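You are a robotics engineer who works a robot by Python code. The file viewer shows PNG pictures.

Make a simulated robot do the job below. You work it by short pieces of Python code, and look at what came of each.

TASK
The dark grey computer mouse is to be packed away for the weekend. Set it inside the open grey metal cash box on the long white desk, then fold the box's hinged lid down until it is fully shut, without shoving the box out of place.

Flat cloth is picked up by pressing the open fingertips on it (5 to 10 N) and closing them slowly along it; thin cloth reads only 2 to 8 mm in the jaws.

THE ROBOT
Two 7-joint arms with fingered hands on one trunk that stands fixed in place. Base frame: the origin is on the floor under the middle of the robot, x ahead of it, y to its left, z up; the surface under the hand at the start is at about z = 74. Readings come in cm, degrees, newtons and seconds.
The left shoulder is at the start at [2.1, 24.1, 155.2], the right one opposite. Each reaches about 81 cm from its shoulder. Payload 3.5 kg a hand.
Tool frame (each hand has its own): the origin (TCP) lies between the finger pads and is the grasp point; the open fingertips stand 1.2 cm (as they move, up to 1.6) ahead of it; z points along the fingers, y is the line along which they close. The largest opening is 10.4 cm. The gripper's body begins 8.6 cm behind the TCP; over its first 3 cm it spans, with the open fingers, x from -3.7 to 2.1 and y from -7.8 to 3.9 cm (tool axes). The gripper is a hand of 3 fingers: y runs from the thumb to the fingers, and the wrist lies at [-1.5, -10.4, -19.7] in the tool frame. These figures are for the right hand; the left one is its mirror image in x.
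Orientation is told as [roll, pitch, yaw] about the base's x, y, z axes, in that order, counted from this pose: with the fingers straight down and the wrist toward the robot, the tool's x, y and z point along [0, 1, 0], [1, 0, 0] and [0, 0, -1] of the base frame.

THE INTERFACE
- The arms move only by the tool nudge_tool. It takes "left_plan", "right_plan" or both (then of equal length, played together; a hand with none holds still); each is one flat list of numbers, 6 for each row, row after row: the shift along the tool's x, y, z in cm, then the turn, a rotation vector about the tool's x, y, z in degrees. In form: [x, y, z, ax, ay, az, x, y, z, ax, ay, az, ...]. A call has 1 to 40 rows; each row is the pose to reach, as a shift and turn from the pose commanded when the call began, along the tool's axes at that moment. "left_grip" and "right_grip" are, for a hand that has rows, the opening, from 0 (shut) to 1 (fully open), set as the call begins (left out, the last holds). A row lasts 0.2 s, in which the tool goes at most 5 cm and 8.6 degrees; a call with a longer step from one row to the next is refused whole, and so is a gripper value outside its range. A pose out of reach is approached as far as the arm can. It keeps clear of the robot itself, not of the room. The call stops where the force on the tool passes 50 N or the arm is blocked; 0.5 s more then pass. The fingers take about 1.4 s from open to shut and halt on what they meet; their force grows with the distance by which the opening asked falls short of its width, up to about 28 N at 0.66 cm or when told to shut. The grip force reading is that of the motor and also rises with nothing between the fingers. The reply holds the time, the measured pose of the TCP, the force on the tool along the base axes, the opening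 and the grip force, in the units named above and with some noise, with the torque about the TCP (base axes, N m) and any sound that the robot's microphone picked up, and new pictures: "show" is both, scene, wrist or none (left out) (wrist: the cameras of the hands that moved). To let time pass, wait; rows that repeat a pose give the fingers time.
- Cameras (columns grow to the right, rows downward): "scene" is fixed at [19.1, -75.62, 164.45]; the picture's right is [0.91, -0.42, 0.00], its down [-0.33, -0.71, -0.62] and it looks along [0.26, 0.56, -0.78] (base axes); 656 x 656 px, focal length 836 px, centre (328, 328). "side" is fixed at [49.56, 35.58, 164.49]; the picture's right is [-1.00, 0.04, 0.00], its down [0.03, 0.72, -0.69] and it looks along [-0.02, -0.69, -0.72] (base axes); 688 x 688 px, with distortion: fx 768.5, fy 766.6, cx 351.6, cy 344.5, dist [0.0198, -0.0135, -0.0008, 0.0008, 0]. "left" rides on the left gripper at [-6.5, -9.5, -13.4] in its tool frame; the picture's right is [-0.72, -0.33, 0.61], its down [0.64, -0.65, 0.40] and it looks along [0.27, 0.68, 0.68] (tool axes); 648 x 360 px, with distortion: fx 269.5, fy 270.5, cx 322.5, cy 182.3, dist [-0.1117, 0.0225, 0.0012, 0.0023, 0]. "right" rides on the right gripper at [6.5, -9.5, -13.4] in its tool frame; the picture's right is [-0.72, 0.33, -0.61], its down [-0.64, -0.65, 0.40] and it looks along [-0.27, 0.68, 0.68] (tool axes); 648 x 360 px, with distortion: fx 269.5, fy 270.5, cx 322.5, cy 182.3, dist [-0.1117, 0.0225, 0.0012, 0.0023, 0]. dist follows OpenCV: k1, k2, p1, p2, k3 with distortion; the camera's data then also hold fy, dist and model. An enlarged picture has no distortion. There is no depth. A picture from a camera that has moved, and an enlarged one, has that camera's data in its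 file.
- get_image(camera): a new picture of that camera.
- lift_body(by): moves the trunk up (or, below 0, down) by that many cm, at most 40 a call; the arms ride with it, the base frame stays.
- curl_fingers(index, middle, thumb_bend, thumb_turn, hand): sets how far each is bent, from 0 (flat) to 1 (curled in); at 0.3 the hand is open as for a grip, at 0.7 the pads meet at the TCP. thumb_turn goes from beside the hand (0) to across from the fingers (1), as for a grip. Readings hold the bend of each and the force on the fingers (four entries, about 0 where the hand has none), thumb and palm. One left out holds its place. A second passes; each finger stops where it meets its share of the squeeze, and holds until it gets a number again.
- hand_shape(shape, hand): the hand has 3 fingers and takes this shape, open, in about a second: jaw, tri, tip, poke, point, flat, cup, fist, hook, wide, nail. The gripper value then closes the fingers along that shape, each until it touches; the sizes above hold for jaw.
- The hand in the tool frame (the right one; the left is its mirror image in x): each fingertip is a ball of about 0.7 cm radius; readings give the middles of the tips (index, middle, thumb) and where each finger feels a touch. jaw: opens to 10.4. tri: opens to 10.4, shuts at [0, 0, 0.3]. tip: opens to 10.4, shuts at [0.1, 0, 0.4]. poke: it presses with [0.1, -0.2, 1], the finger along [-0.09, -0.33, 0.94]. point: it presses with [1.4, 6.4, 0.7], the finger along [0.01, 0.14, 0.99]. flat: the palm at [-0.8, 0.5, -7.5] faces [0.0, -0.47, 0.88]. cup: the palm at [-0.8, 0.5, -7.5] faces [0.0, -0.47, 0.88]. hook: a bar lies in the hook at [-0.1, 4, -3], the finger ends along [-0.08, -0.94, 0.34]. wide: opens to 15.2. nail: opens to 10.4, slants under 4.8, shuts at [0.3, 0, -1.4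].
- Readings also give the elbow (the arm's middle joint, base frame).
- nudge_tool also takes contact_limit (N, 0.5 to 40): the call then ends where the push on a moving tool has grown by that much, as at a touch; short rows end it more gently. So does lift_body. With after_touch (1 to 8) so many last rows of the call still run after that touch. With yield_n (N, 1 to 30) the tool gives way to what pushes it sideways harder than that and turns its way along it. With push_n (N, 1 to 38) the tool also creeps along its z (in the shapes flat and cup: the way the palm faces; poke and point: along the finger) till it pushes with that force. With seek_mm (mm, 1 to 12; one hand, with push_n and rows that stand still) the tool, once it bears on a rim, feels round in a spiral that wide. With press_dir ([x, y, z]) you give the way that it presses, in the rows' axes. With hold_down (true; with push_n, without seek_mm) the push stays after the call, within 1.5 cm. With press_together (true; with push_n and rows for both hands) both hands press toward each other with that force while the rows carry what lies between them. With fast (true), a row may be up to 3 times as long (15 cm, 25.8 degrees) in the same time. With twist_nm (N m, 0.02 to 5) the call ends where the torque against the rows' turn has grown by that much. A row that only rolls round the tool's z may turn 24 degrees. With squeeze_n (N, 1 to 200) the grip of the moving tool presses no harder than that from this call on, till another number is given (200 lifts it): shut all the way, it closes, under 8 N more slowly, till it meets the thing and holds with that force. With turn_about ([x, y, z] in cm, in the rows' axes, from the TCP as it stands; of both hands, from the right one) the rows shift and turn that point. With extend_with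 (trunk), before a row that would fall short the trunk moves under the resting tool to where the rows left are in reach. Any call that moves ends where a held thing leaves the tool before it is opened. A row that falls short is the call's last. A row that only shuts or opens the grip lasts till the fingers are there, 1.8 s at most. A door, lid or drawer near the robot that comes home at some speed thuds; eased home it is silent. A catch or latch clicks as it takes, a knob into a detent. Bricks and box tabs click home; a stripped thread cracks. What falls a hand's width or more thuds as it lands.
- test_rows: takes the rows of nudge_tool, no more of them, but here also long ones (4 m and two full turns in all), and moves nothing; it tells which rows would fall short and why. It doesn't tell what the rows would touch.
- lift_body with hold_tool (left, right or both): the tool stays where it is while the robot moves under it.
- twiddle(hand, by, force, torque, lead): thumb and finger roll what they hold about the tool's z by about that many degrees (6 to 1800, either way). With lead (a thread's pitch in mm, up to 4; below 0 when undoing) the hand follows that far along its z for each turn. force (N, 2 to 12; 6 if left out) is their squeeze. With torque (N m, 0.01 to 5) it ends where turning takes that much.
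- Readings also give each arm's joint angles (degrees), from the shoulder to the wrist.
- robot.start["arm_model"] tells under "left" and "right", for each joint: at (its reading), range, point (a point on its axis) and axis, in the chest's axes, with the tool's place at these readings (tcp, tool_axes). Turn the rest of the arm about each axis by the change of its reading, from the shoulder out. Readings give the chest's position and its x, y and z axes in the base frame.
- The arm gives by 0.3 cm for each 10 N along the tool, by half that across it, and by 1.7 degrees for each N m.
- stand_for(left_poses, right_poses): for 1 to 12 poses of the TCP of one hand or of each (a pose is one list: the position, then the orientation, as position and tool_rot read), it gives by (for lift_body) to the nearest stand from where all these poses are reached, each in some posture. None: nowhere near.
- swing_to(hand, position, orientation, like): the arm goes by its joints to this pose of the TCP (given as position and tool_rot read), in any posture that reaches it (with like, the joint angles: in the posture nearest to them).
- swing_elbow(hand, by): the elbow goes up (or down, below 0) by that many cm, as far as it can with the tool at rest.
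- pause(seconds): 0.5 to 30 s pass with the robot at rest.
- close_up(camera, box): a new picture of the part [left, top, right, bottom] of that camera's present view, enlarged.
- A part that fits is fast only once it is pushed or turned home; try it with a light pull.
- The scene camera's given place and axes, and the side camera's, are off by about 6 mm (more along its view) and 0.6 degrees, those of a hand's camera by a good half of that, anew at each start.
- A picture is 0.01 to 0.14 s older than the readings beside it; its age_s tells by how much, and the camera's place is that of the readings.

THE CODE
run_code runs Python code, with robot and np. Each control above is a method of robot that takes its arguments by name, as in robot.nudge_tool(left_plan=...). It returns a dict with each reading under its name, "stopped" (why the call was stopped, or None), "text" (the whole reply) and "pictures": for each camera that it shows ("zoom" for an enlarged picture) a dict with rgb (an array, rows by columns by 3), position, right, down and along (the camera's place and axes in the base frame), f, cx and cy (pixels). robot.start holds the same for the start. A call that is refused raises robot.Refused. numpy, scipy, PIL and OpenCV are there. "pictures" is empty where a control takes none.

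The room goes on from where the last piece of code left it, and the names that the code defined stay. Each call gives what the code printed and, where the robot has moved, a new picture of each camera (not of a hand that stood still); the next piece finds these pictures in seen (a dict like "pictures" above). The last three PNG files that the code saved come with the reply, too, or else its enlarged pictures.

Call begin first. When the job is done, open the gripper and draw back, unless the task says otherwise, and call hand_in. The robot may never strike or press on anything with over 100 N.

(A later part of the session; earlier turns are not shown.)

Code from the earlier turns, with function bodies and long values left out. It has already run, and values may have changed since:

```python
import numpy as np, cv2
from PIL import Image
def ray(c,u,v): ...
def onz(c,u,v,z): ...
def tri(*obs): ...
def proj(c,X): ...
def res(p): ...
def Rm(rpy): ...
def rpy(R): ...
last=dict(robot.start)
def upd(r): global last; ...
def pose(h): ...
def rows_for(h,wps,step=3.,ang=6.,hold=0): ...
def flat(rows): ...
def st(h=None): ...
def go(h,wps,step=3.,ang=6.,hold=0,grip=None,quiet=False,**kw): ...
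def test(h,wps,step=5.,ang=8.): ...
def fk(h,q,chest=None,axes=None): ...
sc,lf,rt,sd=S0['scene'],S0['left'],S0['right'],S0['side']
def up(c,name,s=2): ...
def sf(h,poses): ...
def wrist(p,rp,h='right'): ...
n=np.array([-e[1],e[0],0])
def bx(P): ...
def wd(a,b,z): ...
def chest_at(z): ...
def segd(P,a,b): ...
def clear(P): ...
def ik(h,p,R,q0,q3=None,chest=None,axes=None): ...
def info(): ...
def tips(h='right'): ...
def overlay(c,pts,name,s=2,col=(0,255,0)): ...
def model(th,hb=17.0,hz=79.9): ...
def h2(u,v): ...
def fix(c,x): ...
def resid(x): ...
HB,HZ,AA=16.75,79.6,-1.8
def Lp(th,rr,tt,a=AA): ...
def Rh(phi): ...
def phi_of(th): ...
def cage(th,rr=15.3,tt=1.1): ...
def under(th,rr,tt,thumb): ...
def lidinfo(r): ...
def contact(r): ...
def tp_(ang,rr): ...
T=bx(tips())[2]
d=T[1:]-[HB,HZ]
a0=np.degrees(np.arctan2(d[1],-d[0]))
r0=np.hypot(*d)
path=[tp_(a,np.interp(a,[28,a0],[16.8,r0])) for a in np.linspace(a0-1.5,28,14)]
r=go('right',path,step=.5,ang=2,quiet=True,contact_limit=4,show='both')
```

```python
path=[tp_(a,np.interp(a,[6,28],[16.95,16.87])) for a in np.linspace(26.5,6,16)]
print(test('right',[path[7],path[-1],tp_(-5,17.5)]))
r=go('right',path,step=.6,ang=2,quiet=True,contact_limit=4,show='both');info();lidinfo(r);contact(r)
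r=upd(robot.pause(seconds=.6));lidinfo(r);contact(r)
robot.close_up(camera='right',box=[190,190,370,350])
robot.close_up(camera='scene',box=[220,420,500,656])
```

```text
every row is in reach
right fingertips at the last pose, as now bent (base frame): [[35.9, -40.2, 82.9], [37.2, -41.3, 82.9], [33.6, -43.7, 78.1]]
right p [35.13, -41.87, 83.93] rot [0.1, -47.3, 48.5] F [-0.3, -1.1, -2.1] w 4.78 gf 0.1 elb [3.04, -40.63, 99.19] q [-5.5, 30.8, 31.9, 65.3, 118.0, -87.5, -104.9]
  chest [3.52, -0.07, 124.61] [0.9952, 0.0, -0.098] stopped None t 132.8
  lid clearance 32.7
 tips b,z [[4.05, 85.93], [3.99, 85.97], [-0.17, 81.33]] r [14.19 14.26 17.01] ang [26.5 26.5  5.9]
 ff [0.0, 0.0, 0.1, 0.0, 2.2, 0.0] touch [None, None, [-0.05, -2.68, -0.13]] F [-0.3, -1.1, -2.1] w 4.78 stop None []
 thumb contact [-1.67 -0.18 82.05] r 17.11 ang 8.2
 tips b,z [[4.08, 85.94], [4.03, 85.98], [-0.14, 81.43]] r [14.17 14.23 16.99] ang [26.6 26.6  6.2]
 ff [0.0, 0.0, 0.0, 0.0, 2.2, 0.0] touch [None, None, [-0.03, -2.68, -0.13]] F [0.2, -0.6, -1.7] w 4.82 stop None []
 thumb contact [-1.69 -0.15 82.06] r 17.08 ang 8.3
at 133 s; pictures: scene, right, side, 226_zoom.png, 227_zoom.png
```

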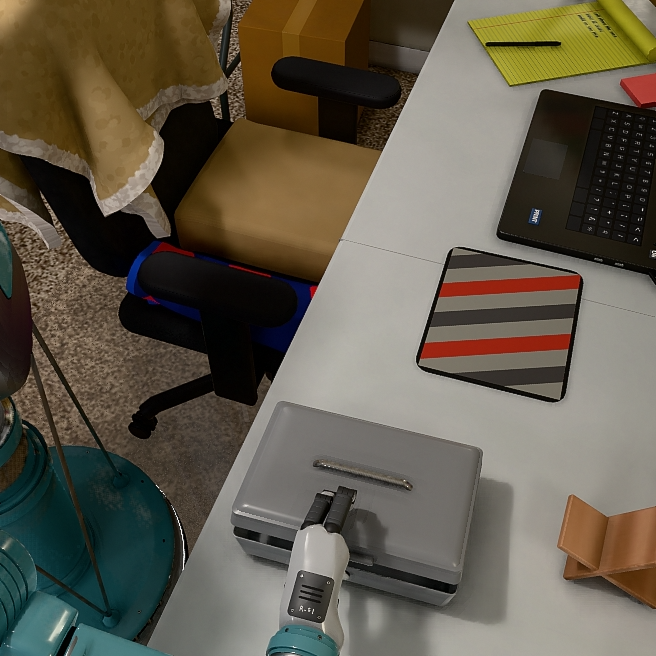

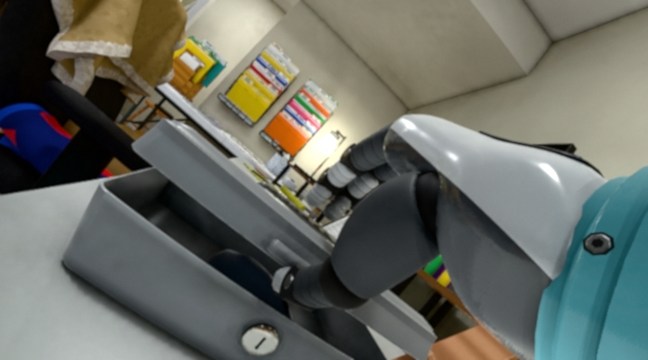

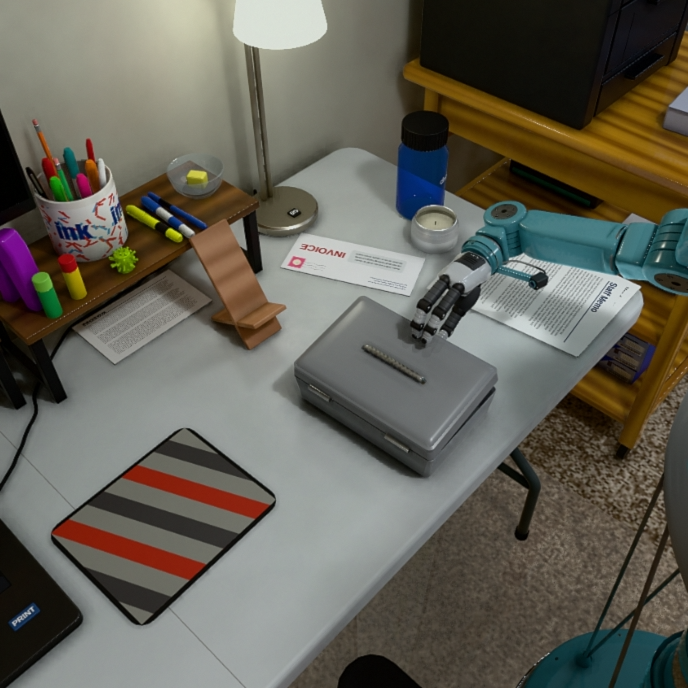

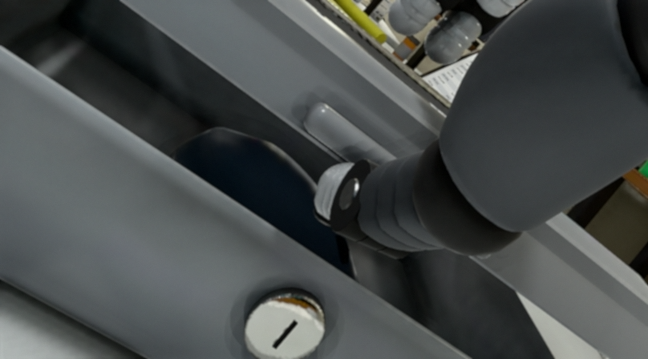

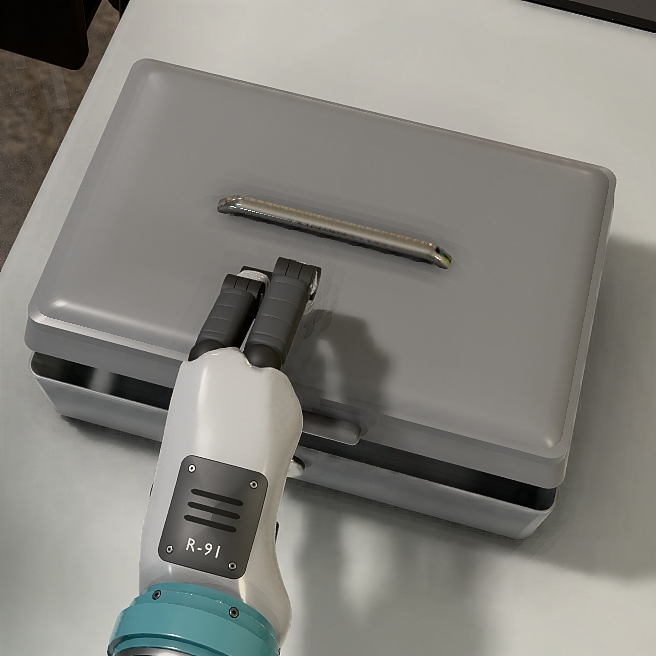

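```python
path=[tp_(5.5,17.1),tp_(4.5,17.35),tp_(3.5,17.45)]
r=go('right',path,step=.1,ang=1,quiet=True,contact_limit=2.5,hold=2);lidinfo(r);contact(r)
if not r['stopped'] and r.get('right_touch'):
    r=go('right',[tp_(2,17.5),tp_(.5,17.5)],step=.08,ang=1,quiet=True,contact_limit=2.5,hold=2);lidinfo(r);contact(r)
robot.close_up(camera='right',box=[190,190,370,350])
```

```text
tips b,z [[3.58, 85.12], [3.54, 85.15], [-0.58, 80.56]] r [14.28 14.33 17.35] ang [22.7 22.8  3.2]
 ff [0.1, 0.1, 0.0, 0.1, 1.9, 0.1] touch [None, None, [0.02, -2.59, 0.28]] F [-0.4, 0.1, -1.9] w 4.73 stop None []
 thumb contact [-1.81 -0.24 80.98] r 17.04 ang 4.6
 tips b,z [[3.28, 84.58], [3.24, 84.62], [-0.77, 80.02]] r [14.36 14.42 17.53] ang [20.3 20.4  1.4]
 ff [0.1, 0.0, 0.1, 0.0, 2.0, 0.0] touch [None, None, [0.03, -2.71, 0.77]] F [-0.8, -1.8, 1.0] w 4.7 stop None ['heard: click']
 thumb contact [-1.62 -0.21 79.99] r 16.96 ang 1.3
at 139 s; pictures: scene, right, side, 231_zoom.png
```

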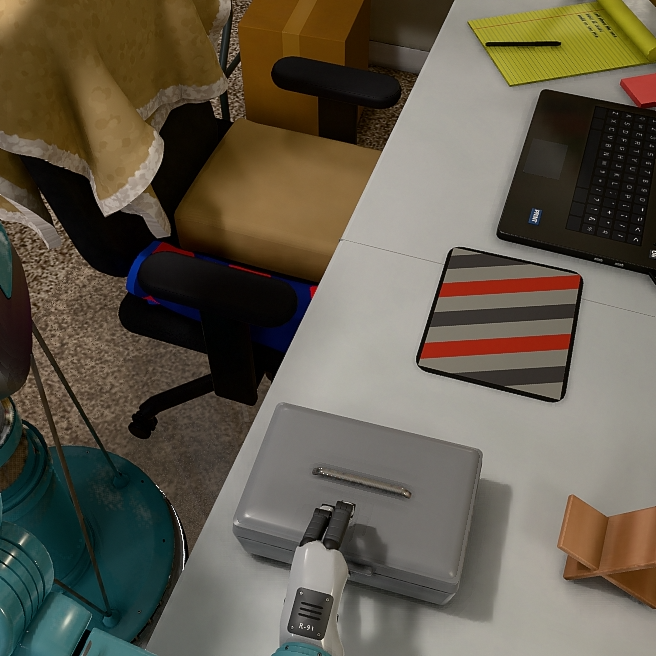

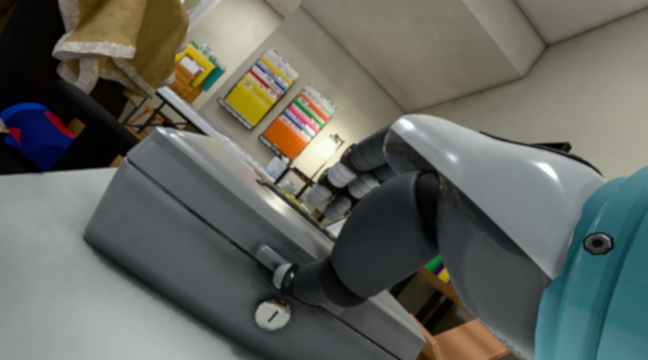

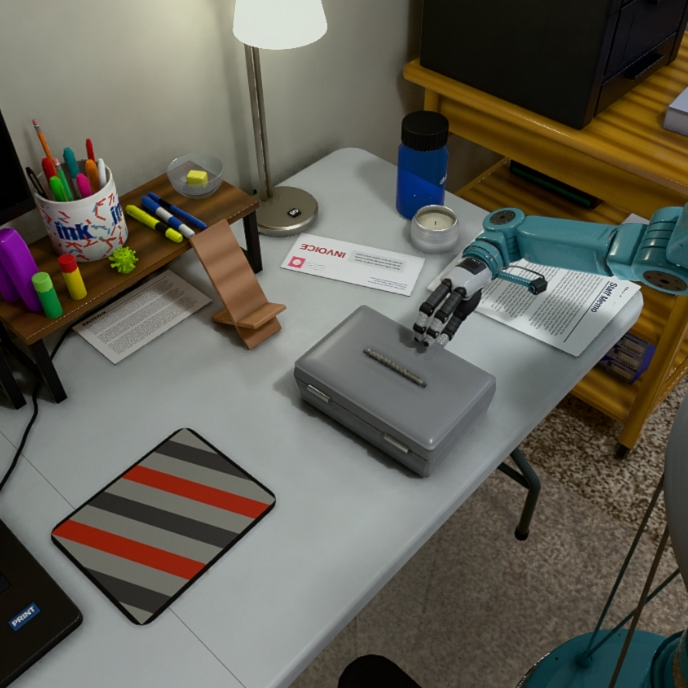

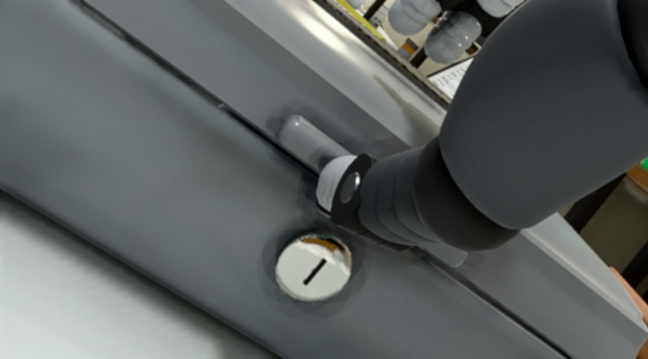

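```python
p,R=pose('right')
r=go('right',[(p-1.0*n,None)],step=.15,quiet=True,hold=1);lidinfo(r)
r=go('right',[(p-4*n+[0,0,.8],None)],step=.6,quiet=True,show='both');info();lidinfo(r)
K1=r['pictures']['right']
robot.close_up(camera='right',box=[60,90,380,340])
robot.close_up(camera='scene',box=[220,390,500,630])
robot.close_up(camera='side',box=[280,280,510,490])
```

```text
tips b,z [[2.28, 84.5], [2.23, 84.55], [-1.76, 79.94]] r [15.28 15.34 18.52] ang [18.7 18.8  1. ]
 ff [0.0, 0.0, 0.0, 0.0, 0.1, 0.1] touch None F [-0.2, 0.4, 0.2] w 4.75 stop None []
right p [32.13, -45.64, 83.41] rot [-0.1, -48.6, 49.1] F [-0.2, 0.8, 0.0] w 4.75 gf 0.1 elb [3.89, -42.57, 100.69] q [-4.2, 34.8, 34.0, 53.0, 119.8, -96.2, -111.2]
  chest [3.51, -0.04, 124.61] [0.9952, 0.0, -0.0979] stopped None t 143.0
  lid clearance 37.2
 tips b,z [[-0.81, 85.46], [-0.86, 85.51], [-4.86, 80.9]] r [18.52 18.57 21.64] ang [18.5 18.5  3.4]
 ff [0.0, 0.0, 0.0, 0.1, 0.0, 0.0] touch None F [-0.2, 0.8, 0.0] w 4.75 stop None []
at 143 s; pictures: scene, right, side, 235_zoom.png, 236_zoom.png, 237_zoom.png
```

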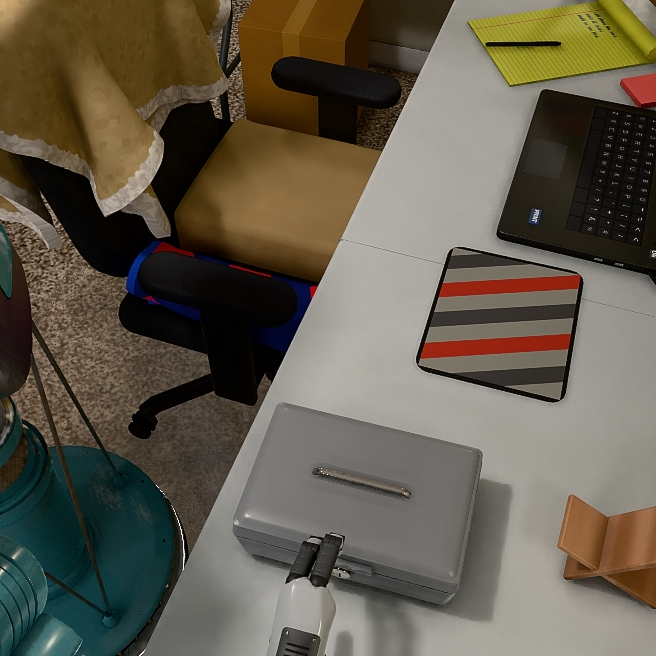

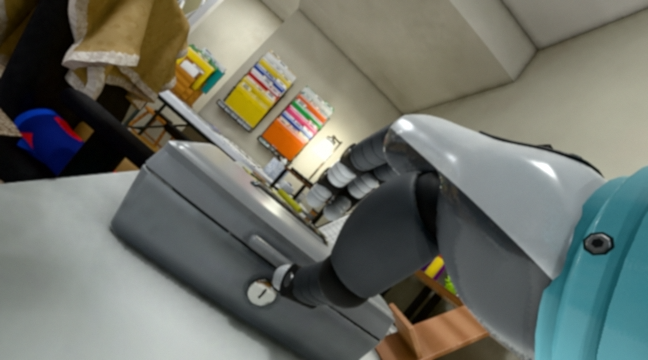

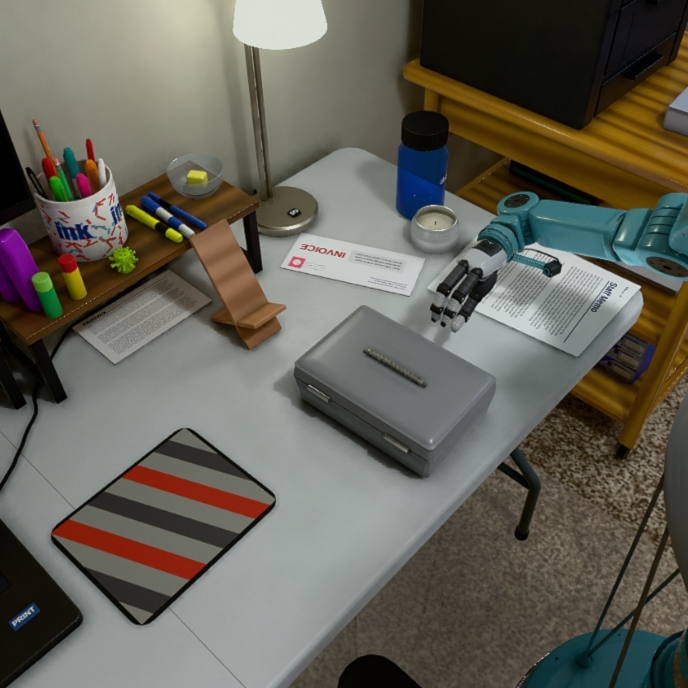

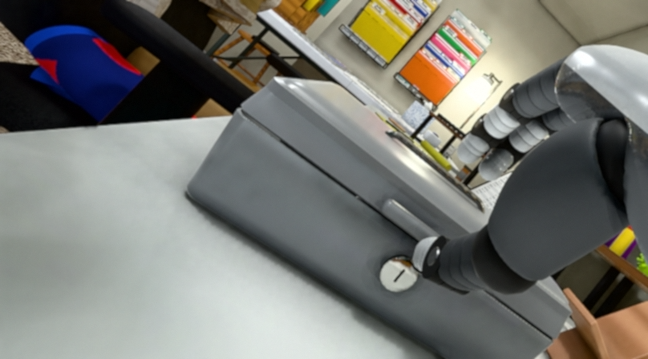

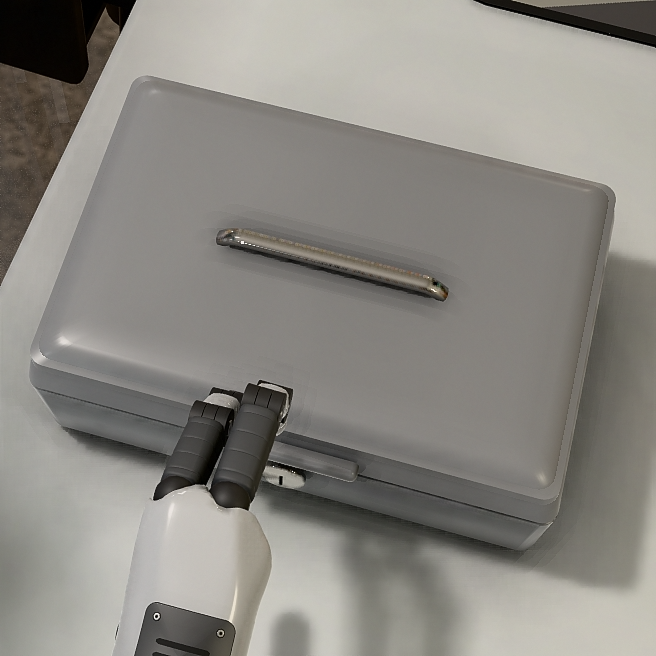

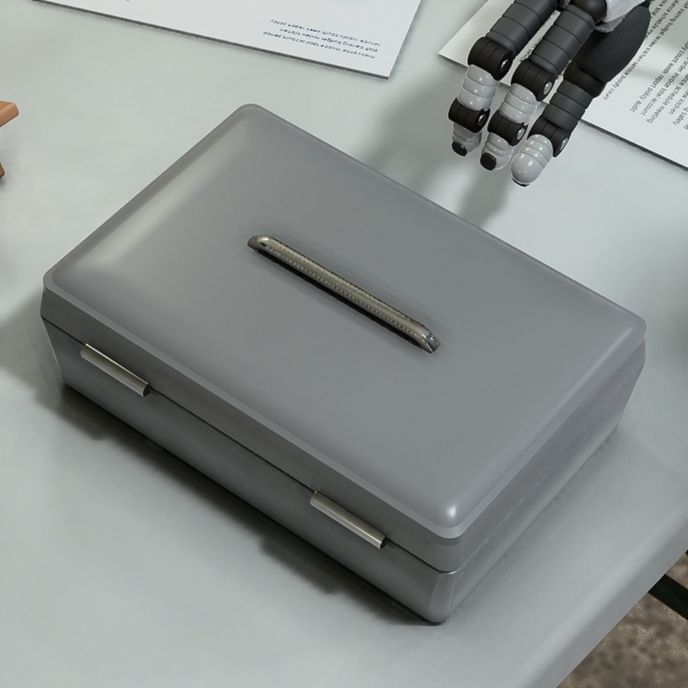

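```python
KS=robot.close_up(camera='scene',box=[400,540,480,620])['pictures']['zoom']
p,R=pose('right')
r=go('right',[(p+[0,0,6],Rh(40)),(wd(.2,3.2,87),Rh(0))],step=1.5,ang=5,quiet=True,grip=0.15);info()
r=go('right',[(wd(.2,3.2,84.3),Rh(0))],step=.5,quiet=True,contact_limit=3);lidinfo(r)
r=go('right',[(wd(.2,3.2,82.5),Rh(0))],step=.08,quiet=True,contact_limit=6);lidinfo(r)
r=upd(robot.pause(seconds=.6));lidinfo(r)
KS2=robot.close_up(camera='scene',box=[400,540,480,620])['pictures']['zoom']
Image.fromarray(np.hstack([KS['rgb'],KS2['rgb']])).save('a.png')
```

```text
right p [37.69, -42.0, 87.04] rot [-0.1, -0.1, 48.5] F [-0.3, -0.3, 0.9] w 1.54 gf 0.1 elb [4.14, -48.93, 107.46] q [-9.3, 55.0, 13.2, 101.0, 84.6, -67.5, -52.3]
  chest [3.49, 0.09, 124.32] [0.9951, 0.0, -0.0988] stopped None t 145.9
  lid clearance 25.8
 tips b,z [[4.42, 83.84], [4.58, 83.84], [1.42, 83.95]] r [13.04 12.88 15.94] ang [19.  19.2 15.9]
 ff [0.0, 0.0, 0.0, 0.1, 0.0, 0.1] touch None F [-0.5, -0.1, -0.1] w 1.54 stop None []
 tips b,z [[4.79, 83.04], [4.94, 83.04], [1.78, 83.15]] r [12.45 12.3  15.39] ang [16.1 16.2 13.4]
 ff [0.0, 0.1, 0.0, 0.0, 0.9, 0.0] touch [None, None, [0.32, -1.91, 1.19]] F [0.4, -0.3, 0.9] w 1.54 stop stopped in row 15 (right hand): the force on the tool changed by as much as was asked; the commanded pose now lies on the row's line, as far along as the tool got []
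 tips b,z [[4.74, 83.18], [4.9, 83.18], [1.81, 83.31]] r [12.53 12.38 15.39] ang [16.6 16.8 14. ]
 ff [0.2, 0.1, 0.0, 0.1, 2.3, 0.0] touch [None, None, [0.31, -1.81, 1.17]] F [0.8, -0.8, 2.4] w 1.54 stop None []
at 152 s; pictures: scene, right, side, a.png
```

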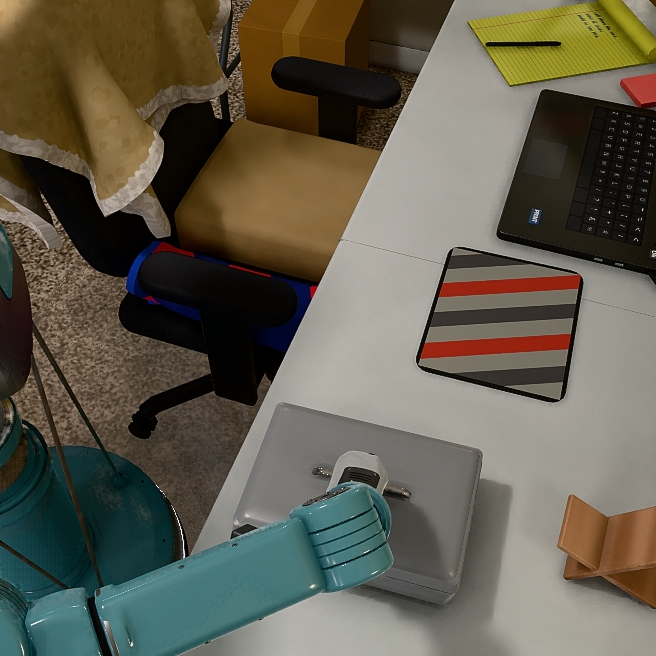

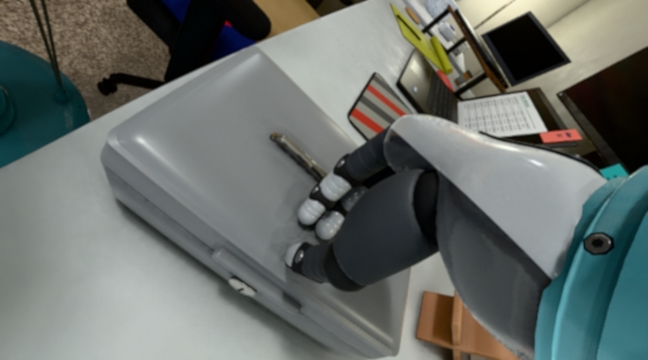

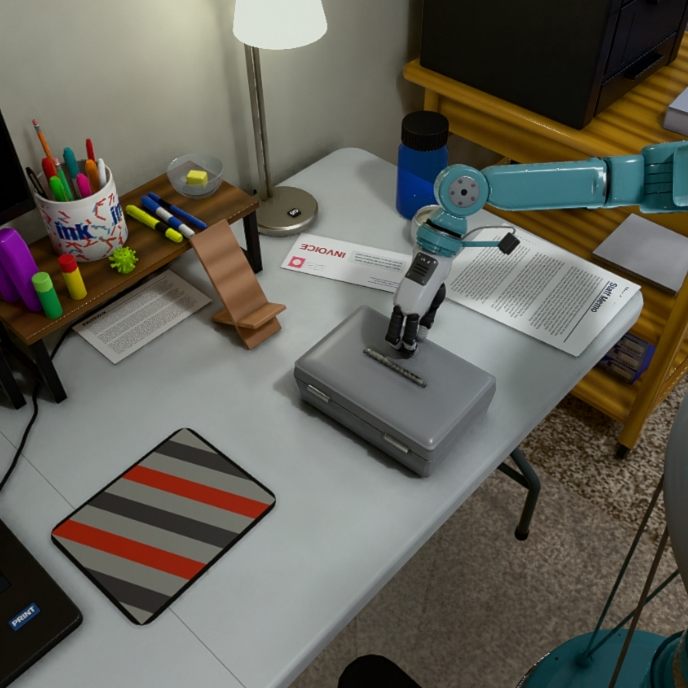

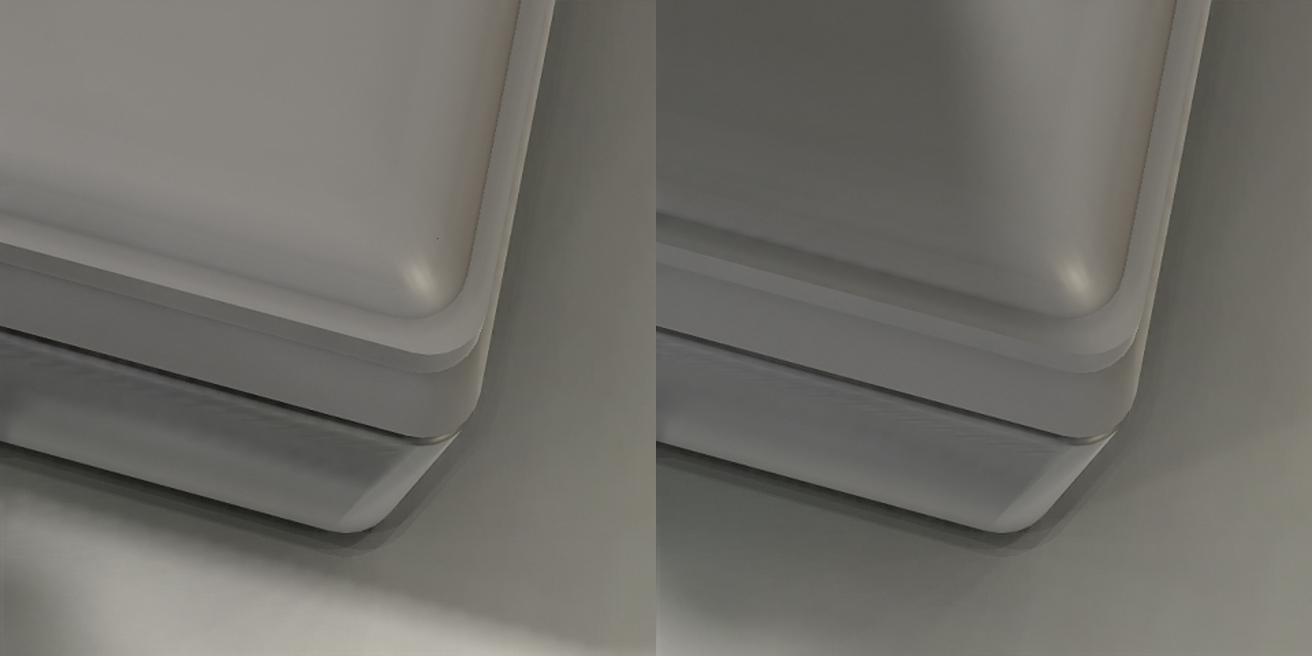

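```python
p,R=pose('right')
r=go('right',[(p+[0,0,8],None)],step=1.5,quiet=True)
r=go('right',[([36,-40,104],[0,0,10])],step=2,quiet=True,grip=1.0,hold=2);st()
r=upd(robot.pause(seconds=2))
E1=robot.get_image(camera='side')['pictures']['side'];E2=robot.get_image(camera='scene')['pictures']['scene']
Image.fromarray((E1['rgb']//2+sd['rgb']//2)).save('a.png')
Image.fromarray((E2['rgb']//2+sc['rgb']//2)).save('b.png')
```

```text
left p [35.0, 12.91, 182.91] rot [150.4, -48.8, -160.4] F [-0.1, 0.7, -0.1] w 8.67 gf 0.0 elb [31.94, 29.68, 138.18] q [118.2, 11.8, -18.0, 89.7, 20.8, -32.2, 1.0]
right p [36.02, -39.85, 103.55] rot [0.1, -0.1, 9.8] F [0.0, 0.3, 0.1] w 9.63 gf 0.0 elb [2.66, -51.07, 110.68] q [-17.0, 59.9, 39.6, 134.1, 68.6, -82.3, 13.6]
  chest [3.51, 0.09, 124.32] [0.9951, 0.0, -0.099] stopped None t 155.2
at 157 s; pictures: scene, right, side, a.png, b.png
```

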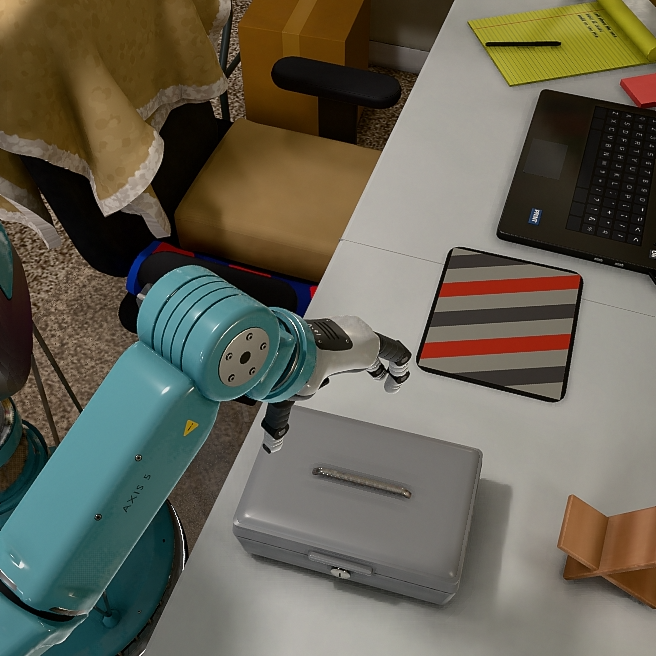

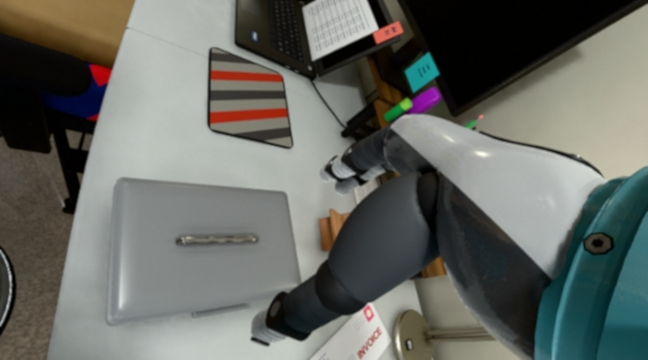

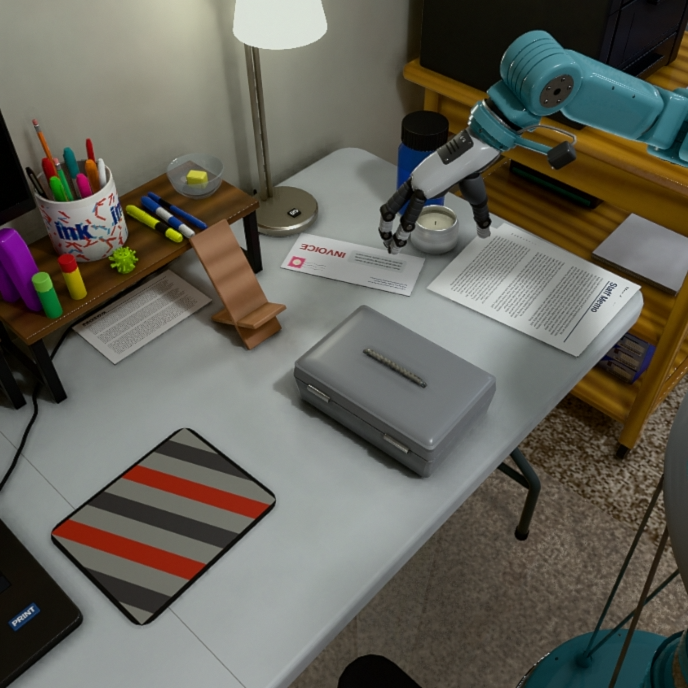

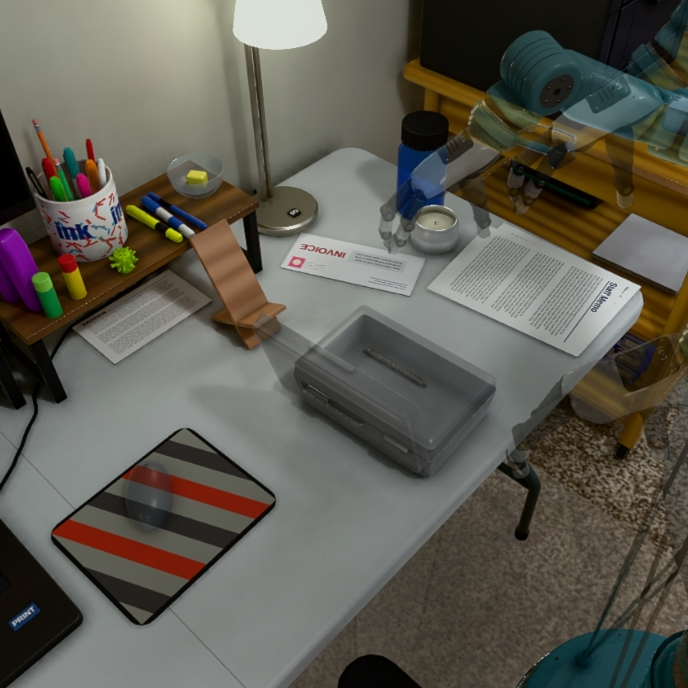

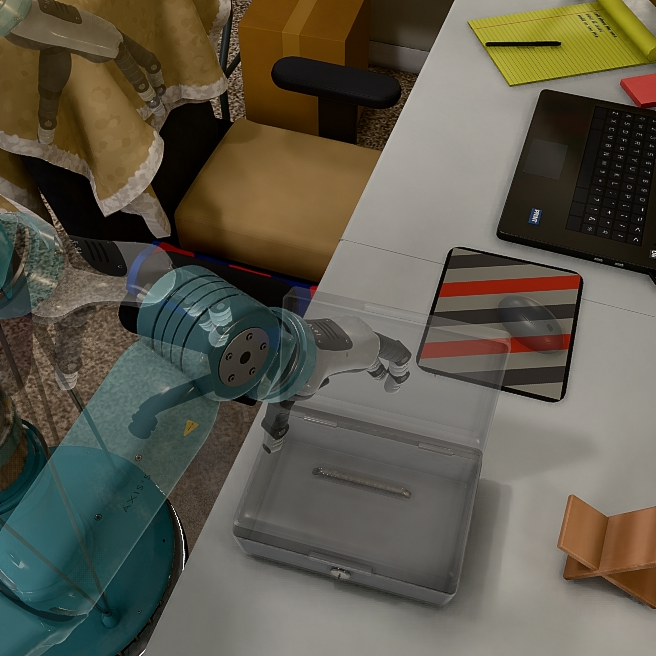

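Request:
hand_in()

```text
Handed in.
```

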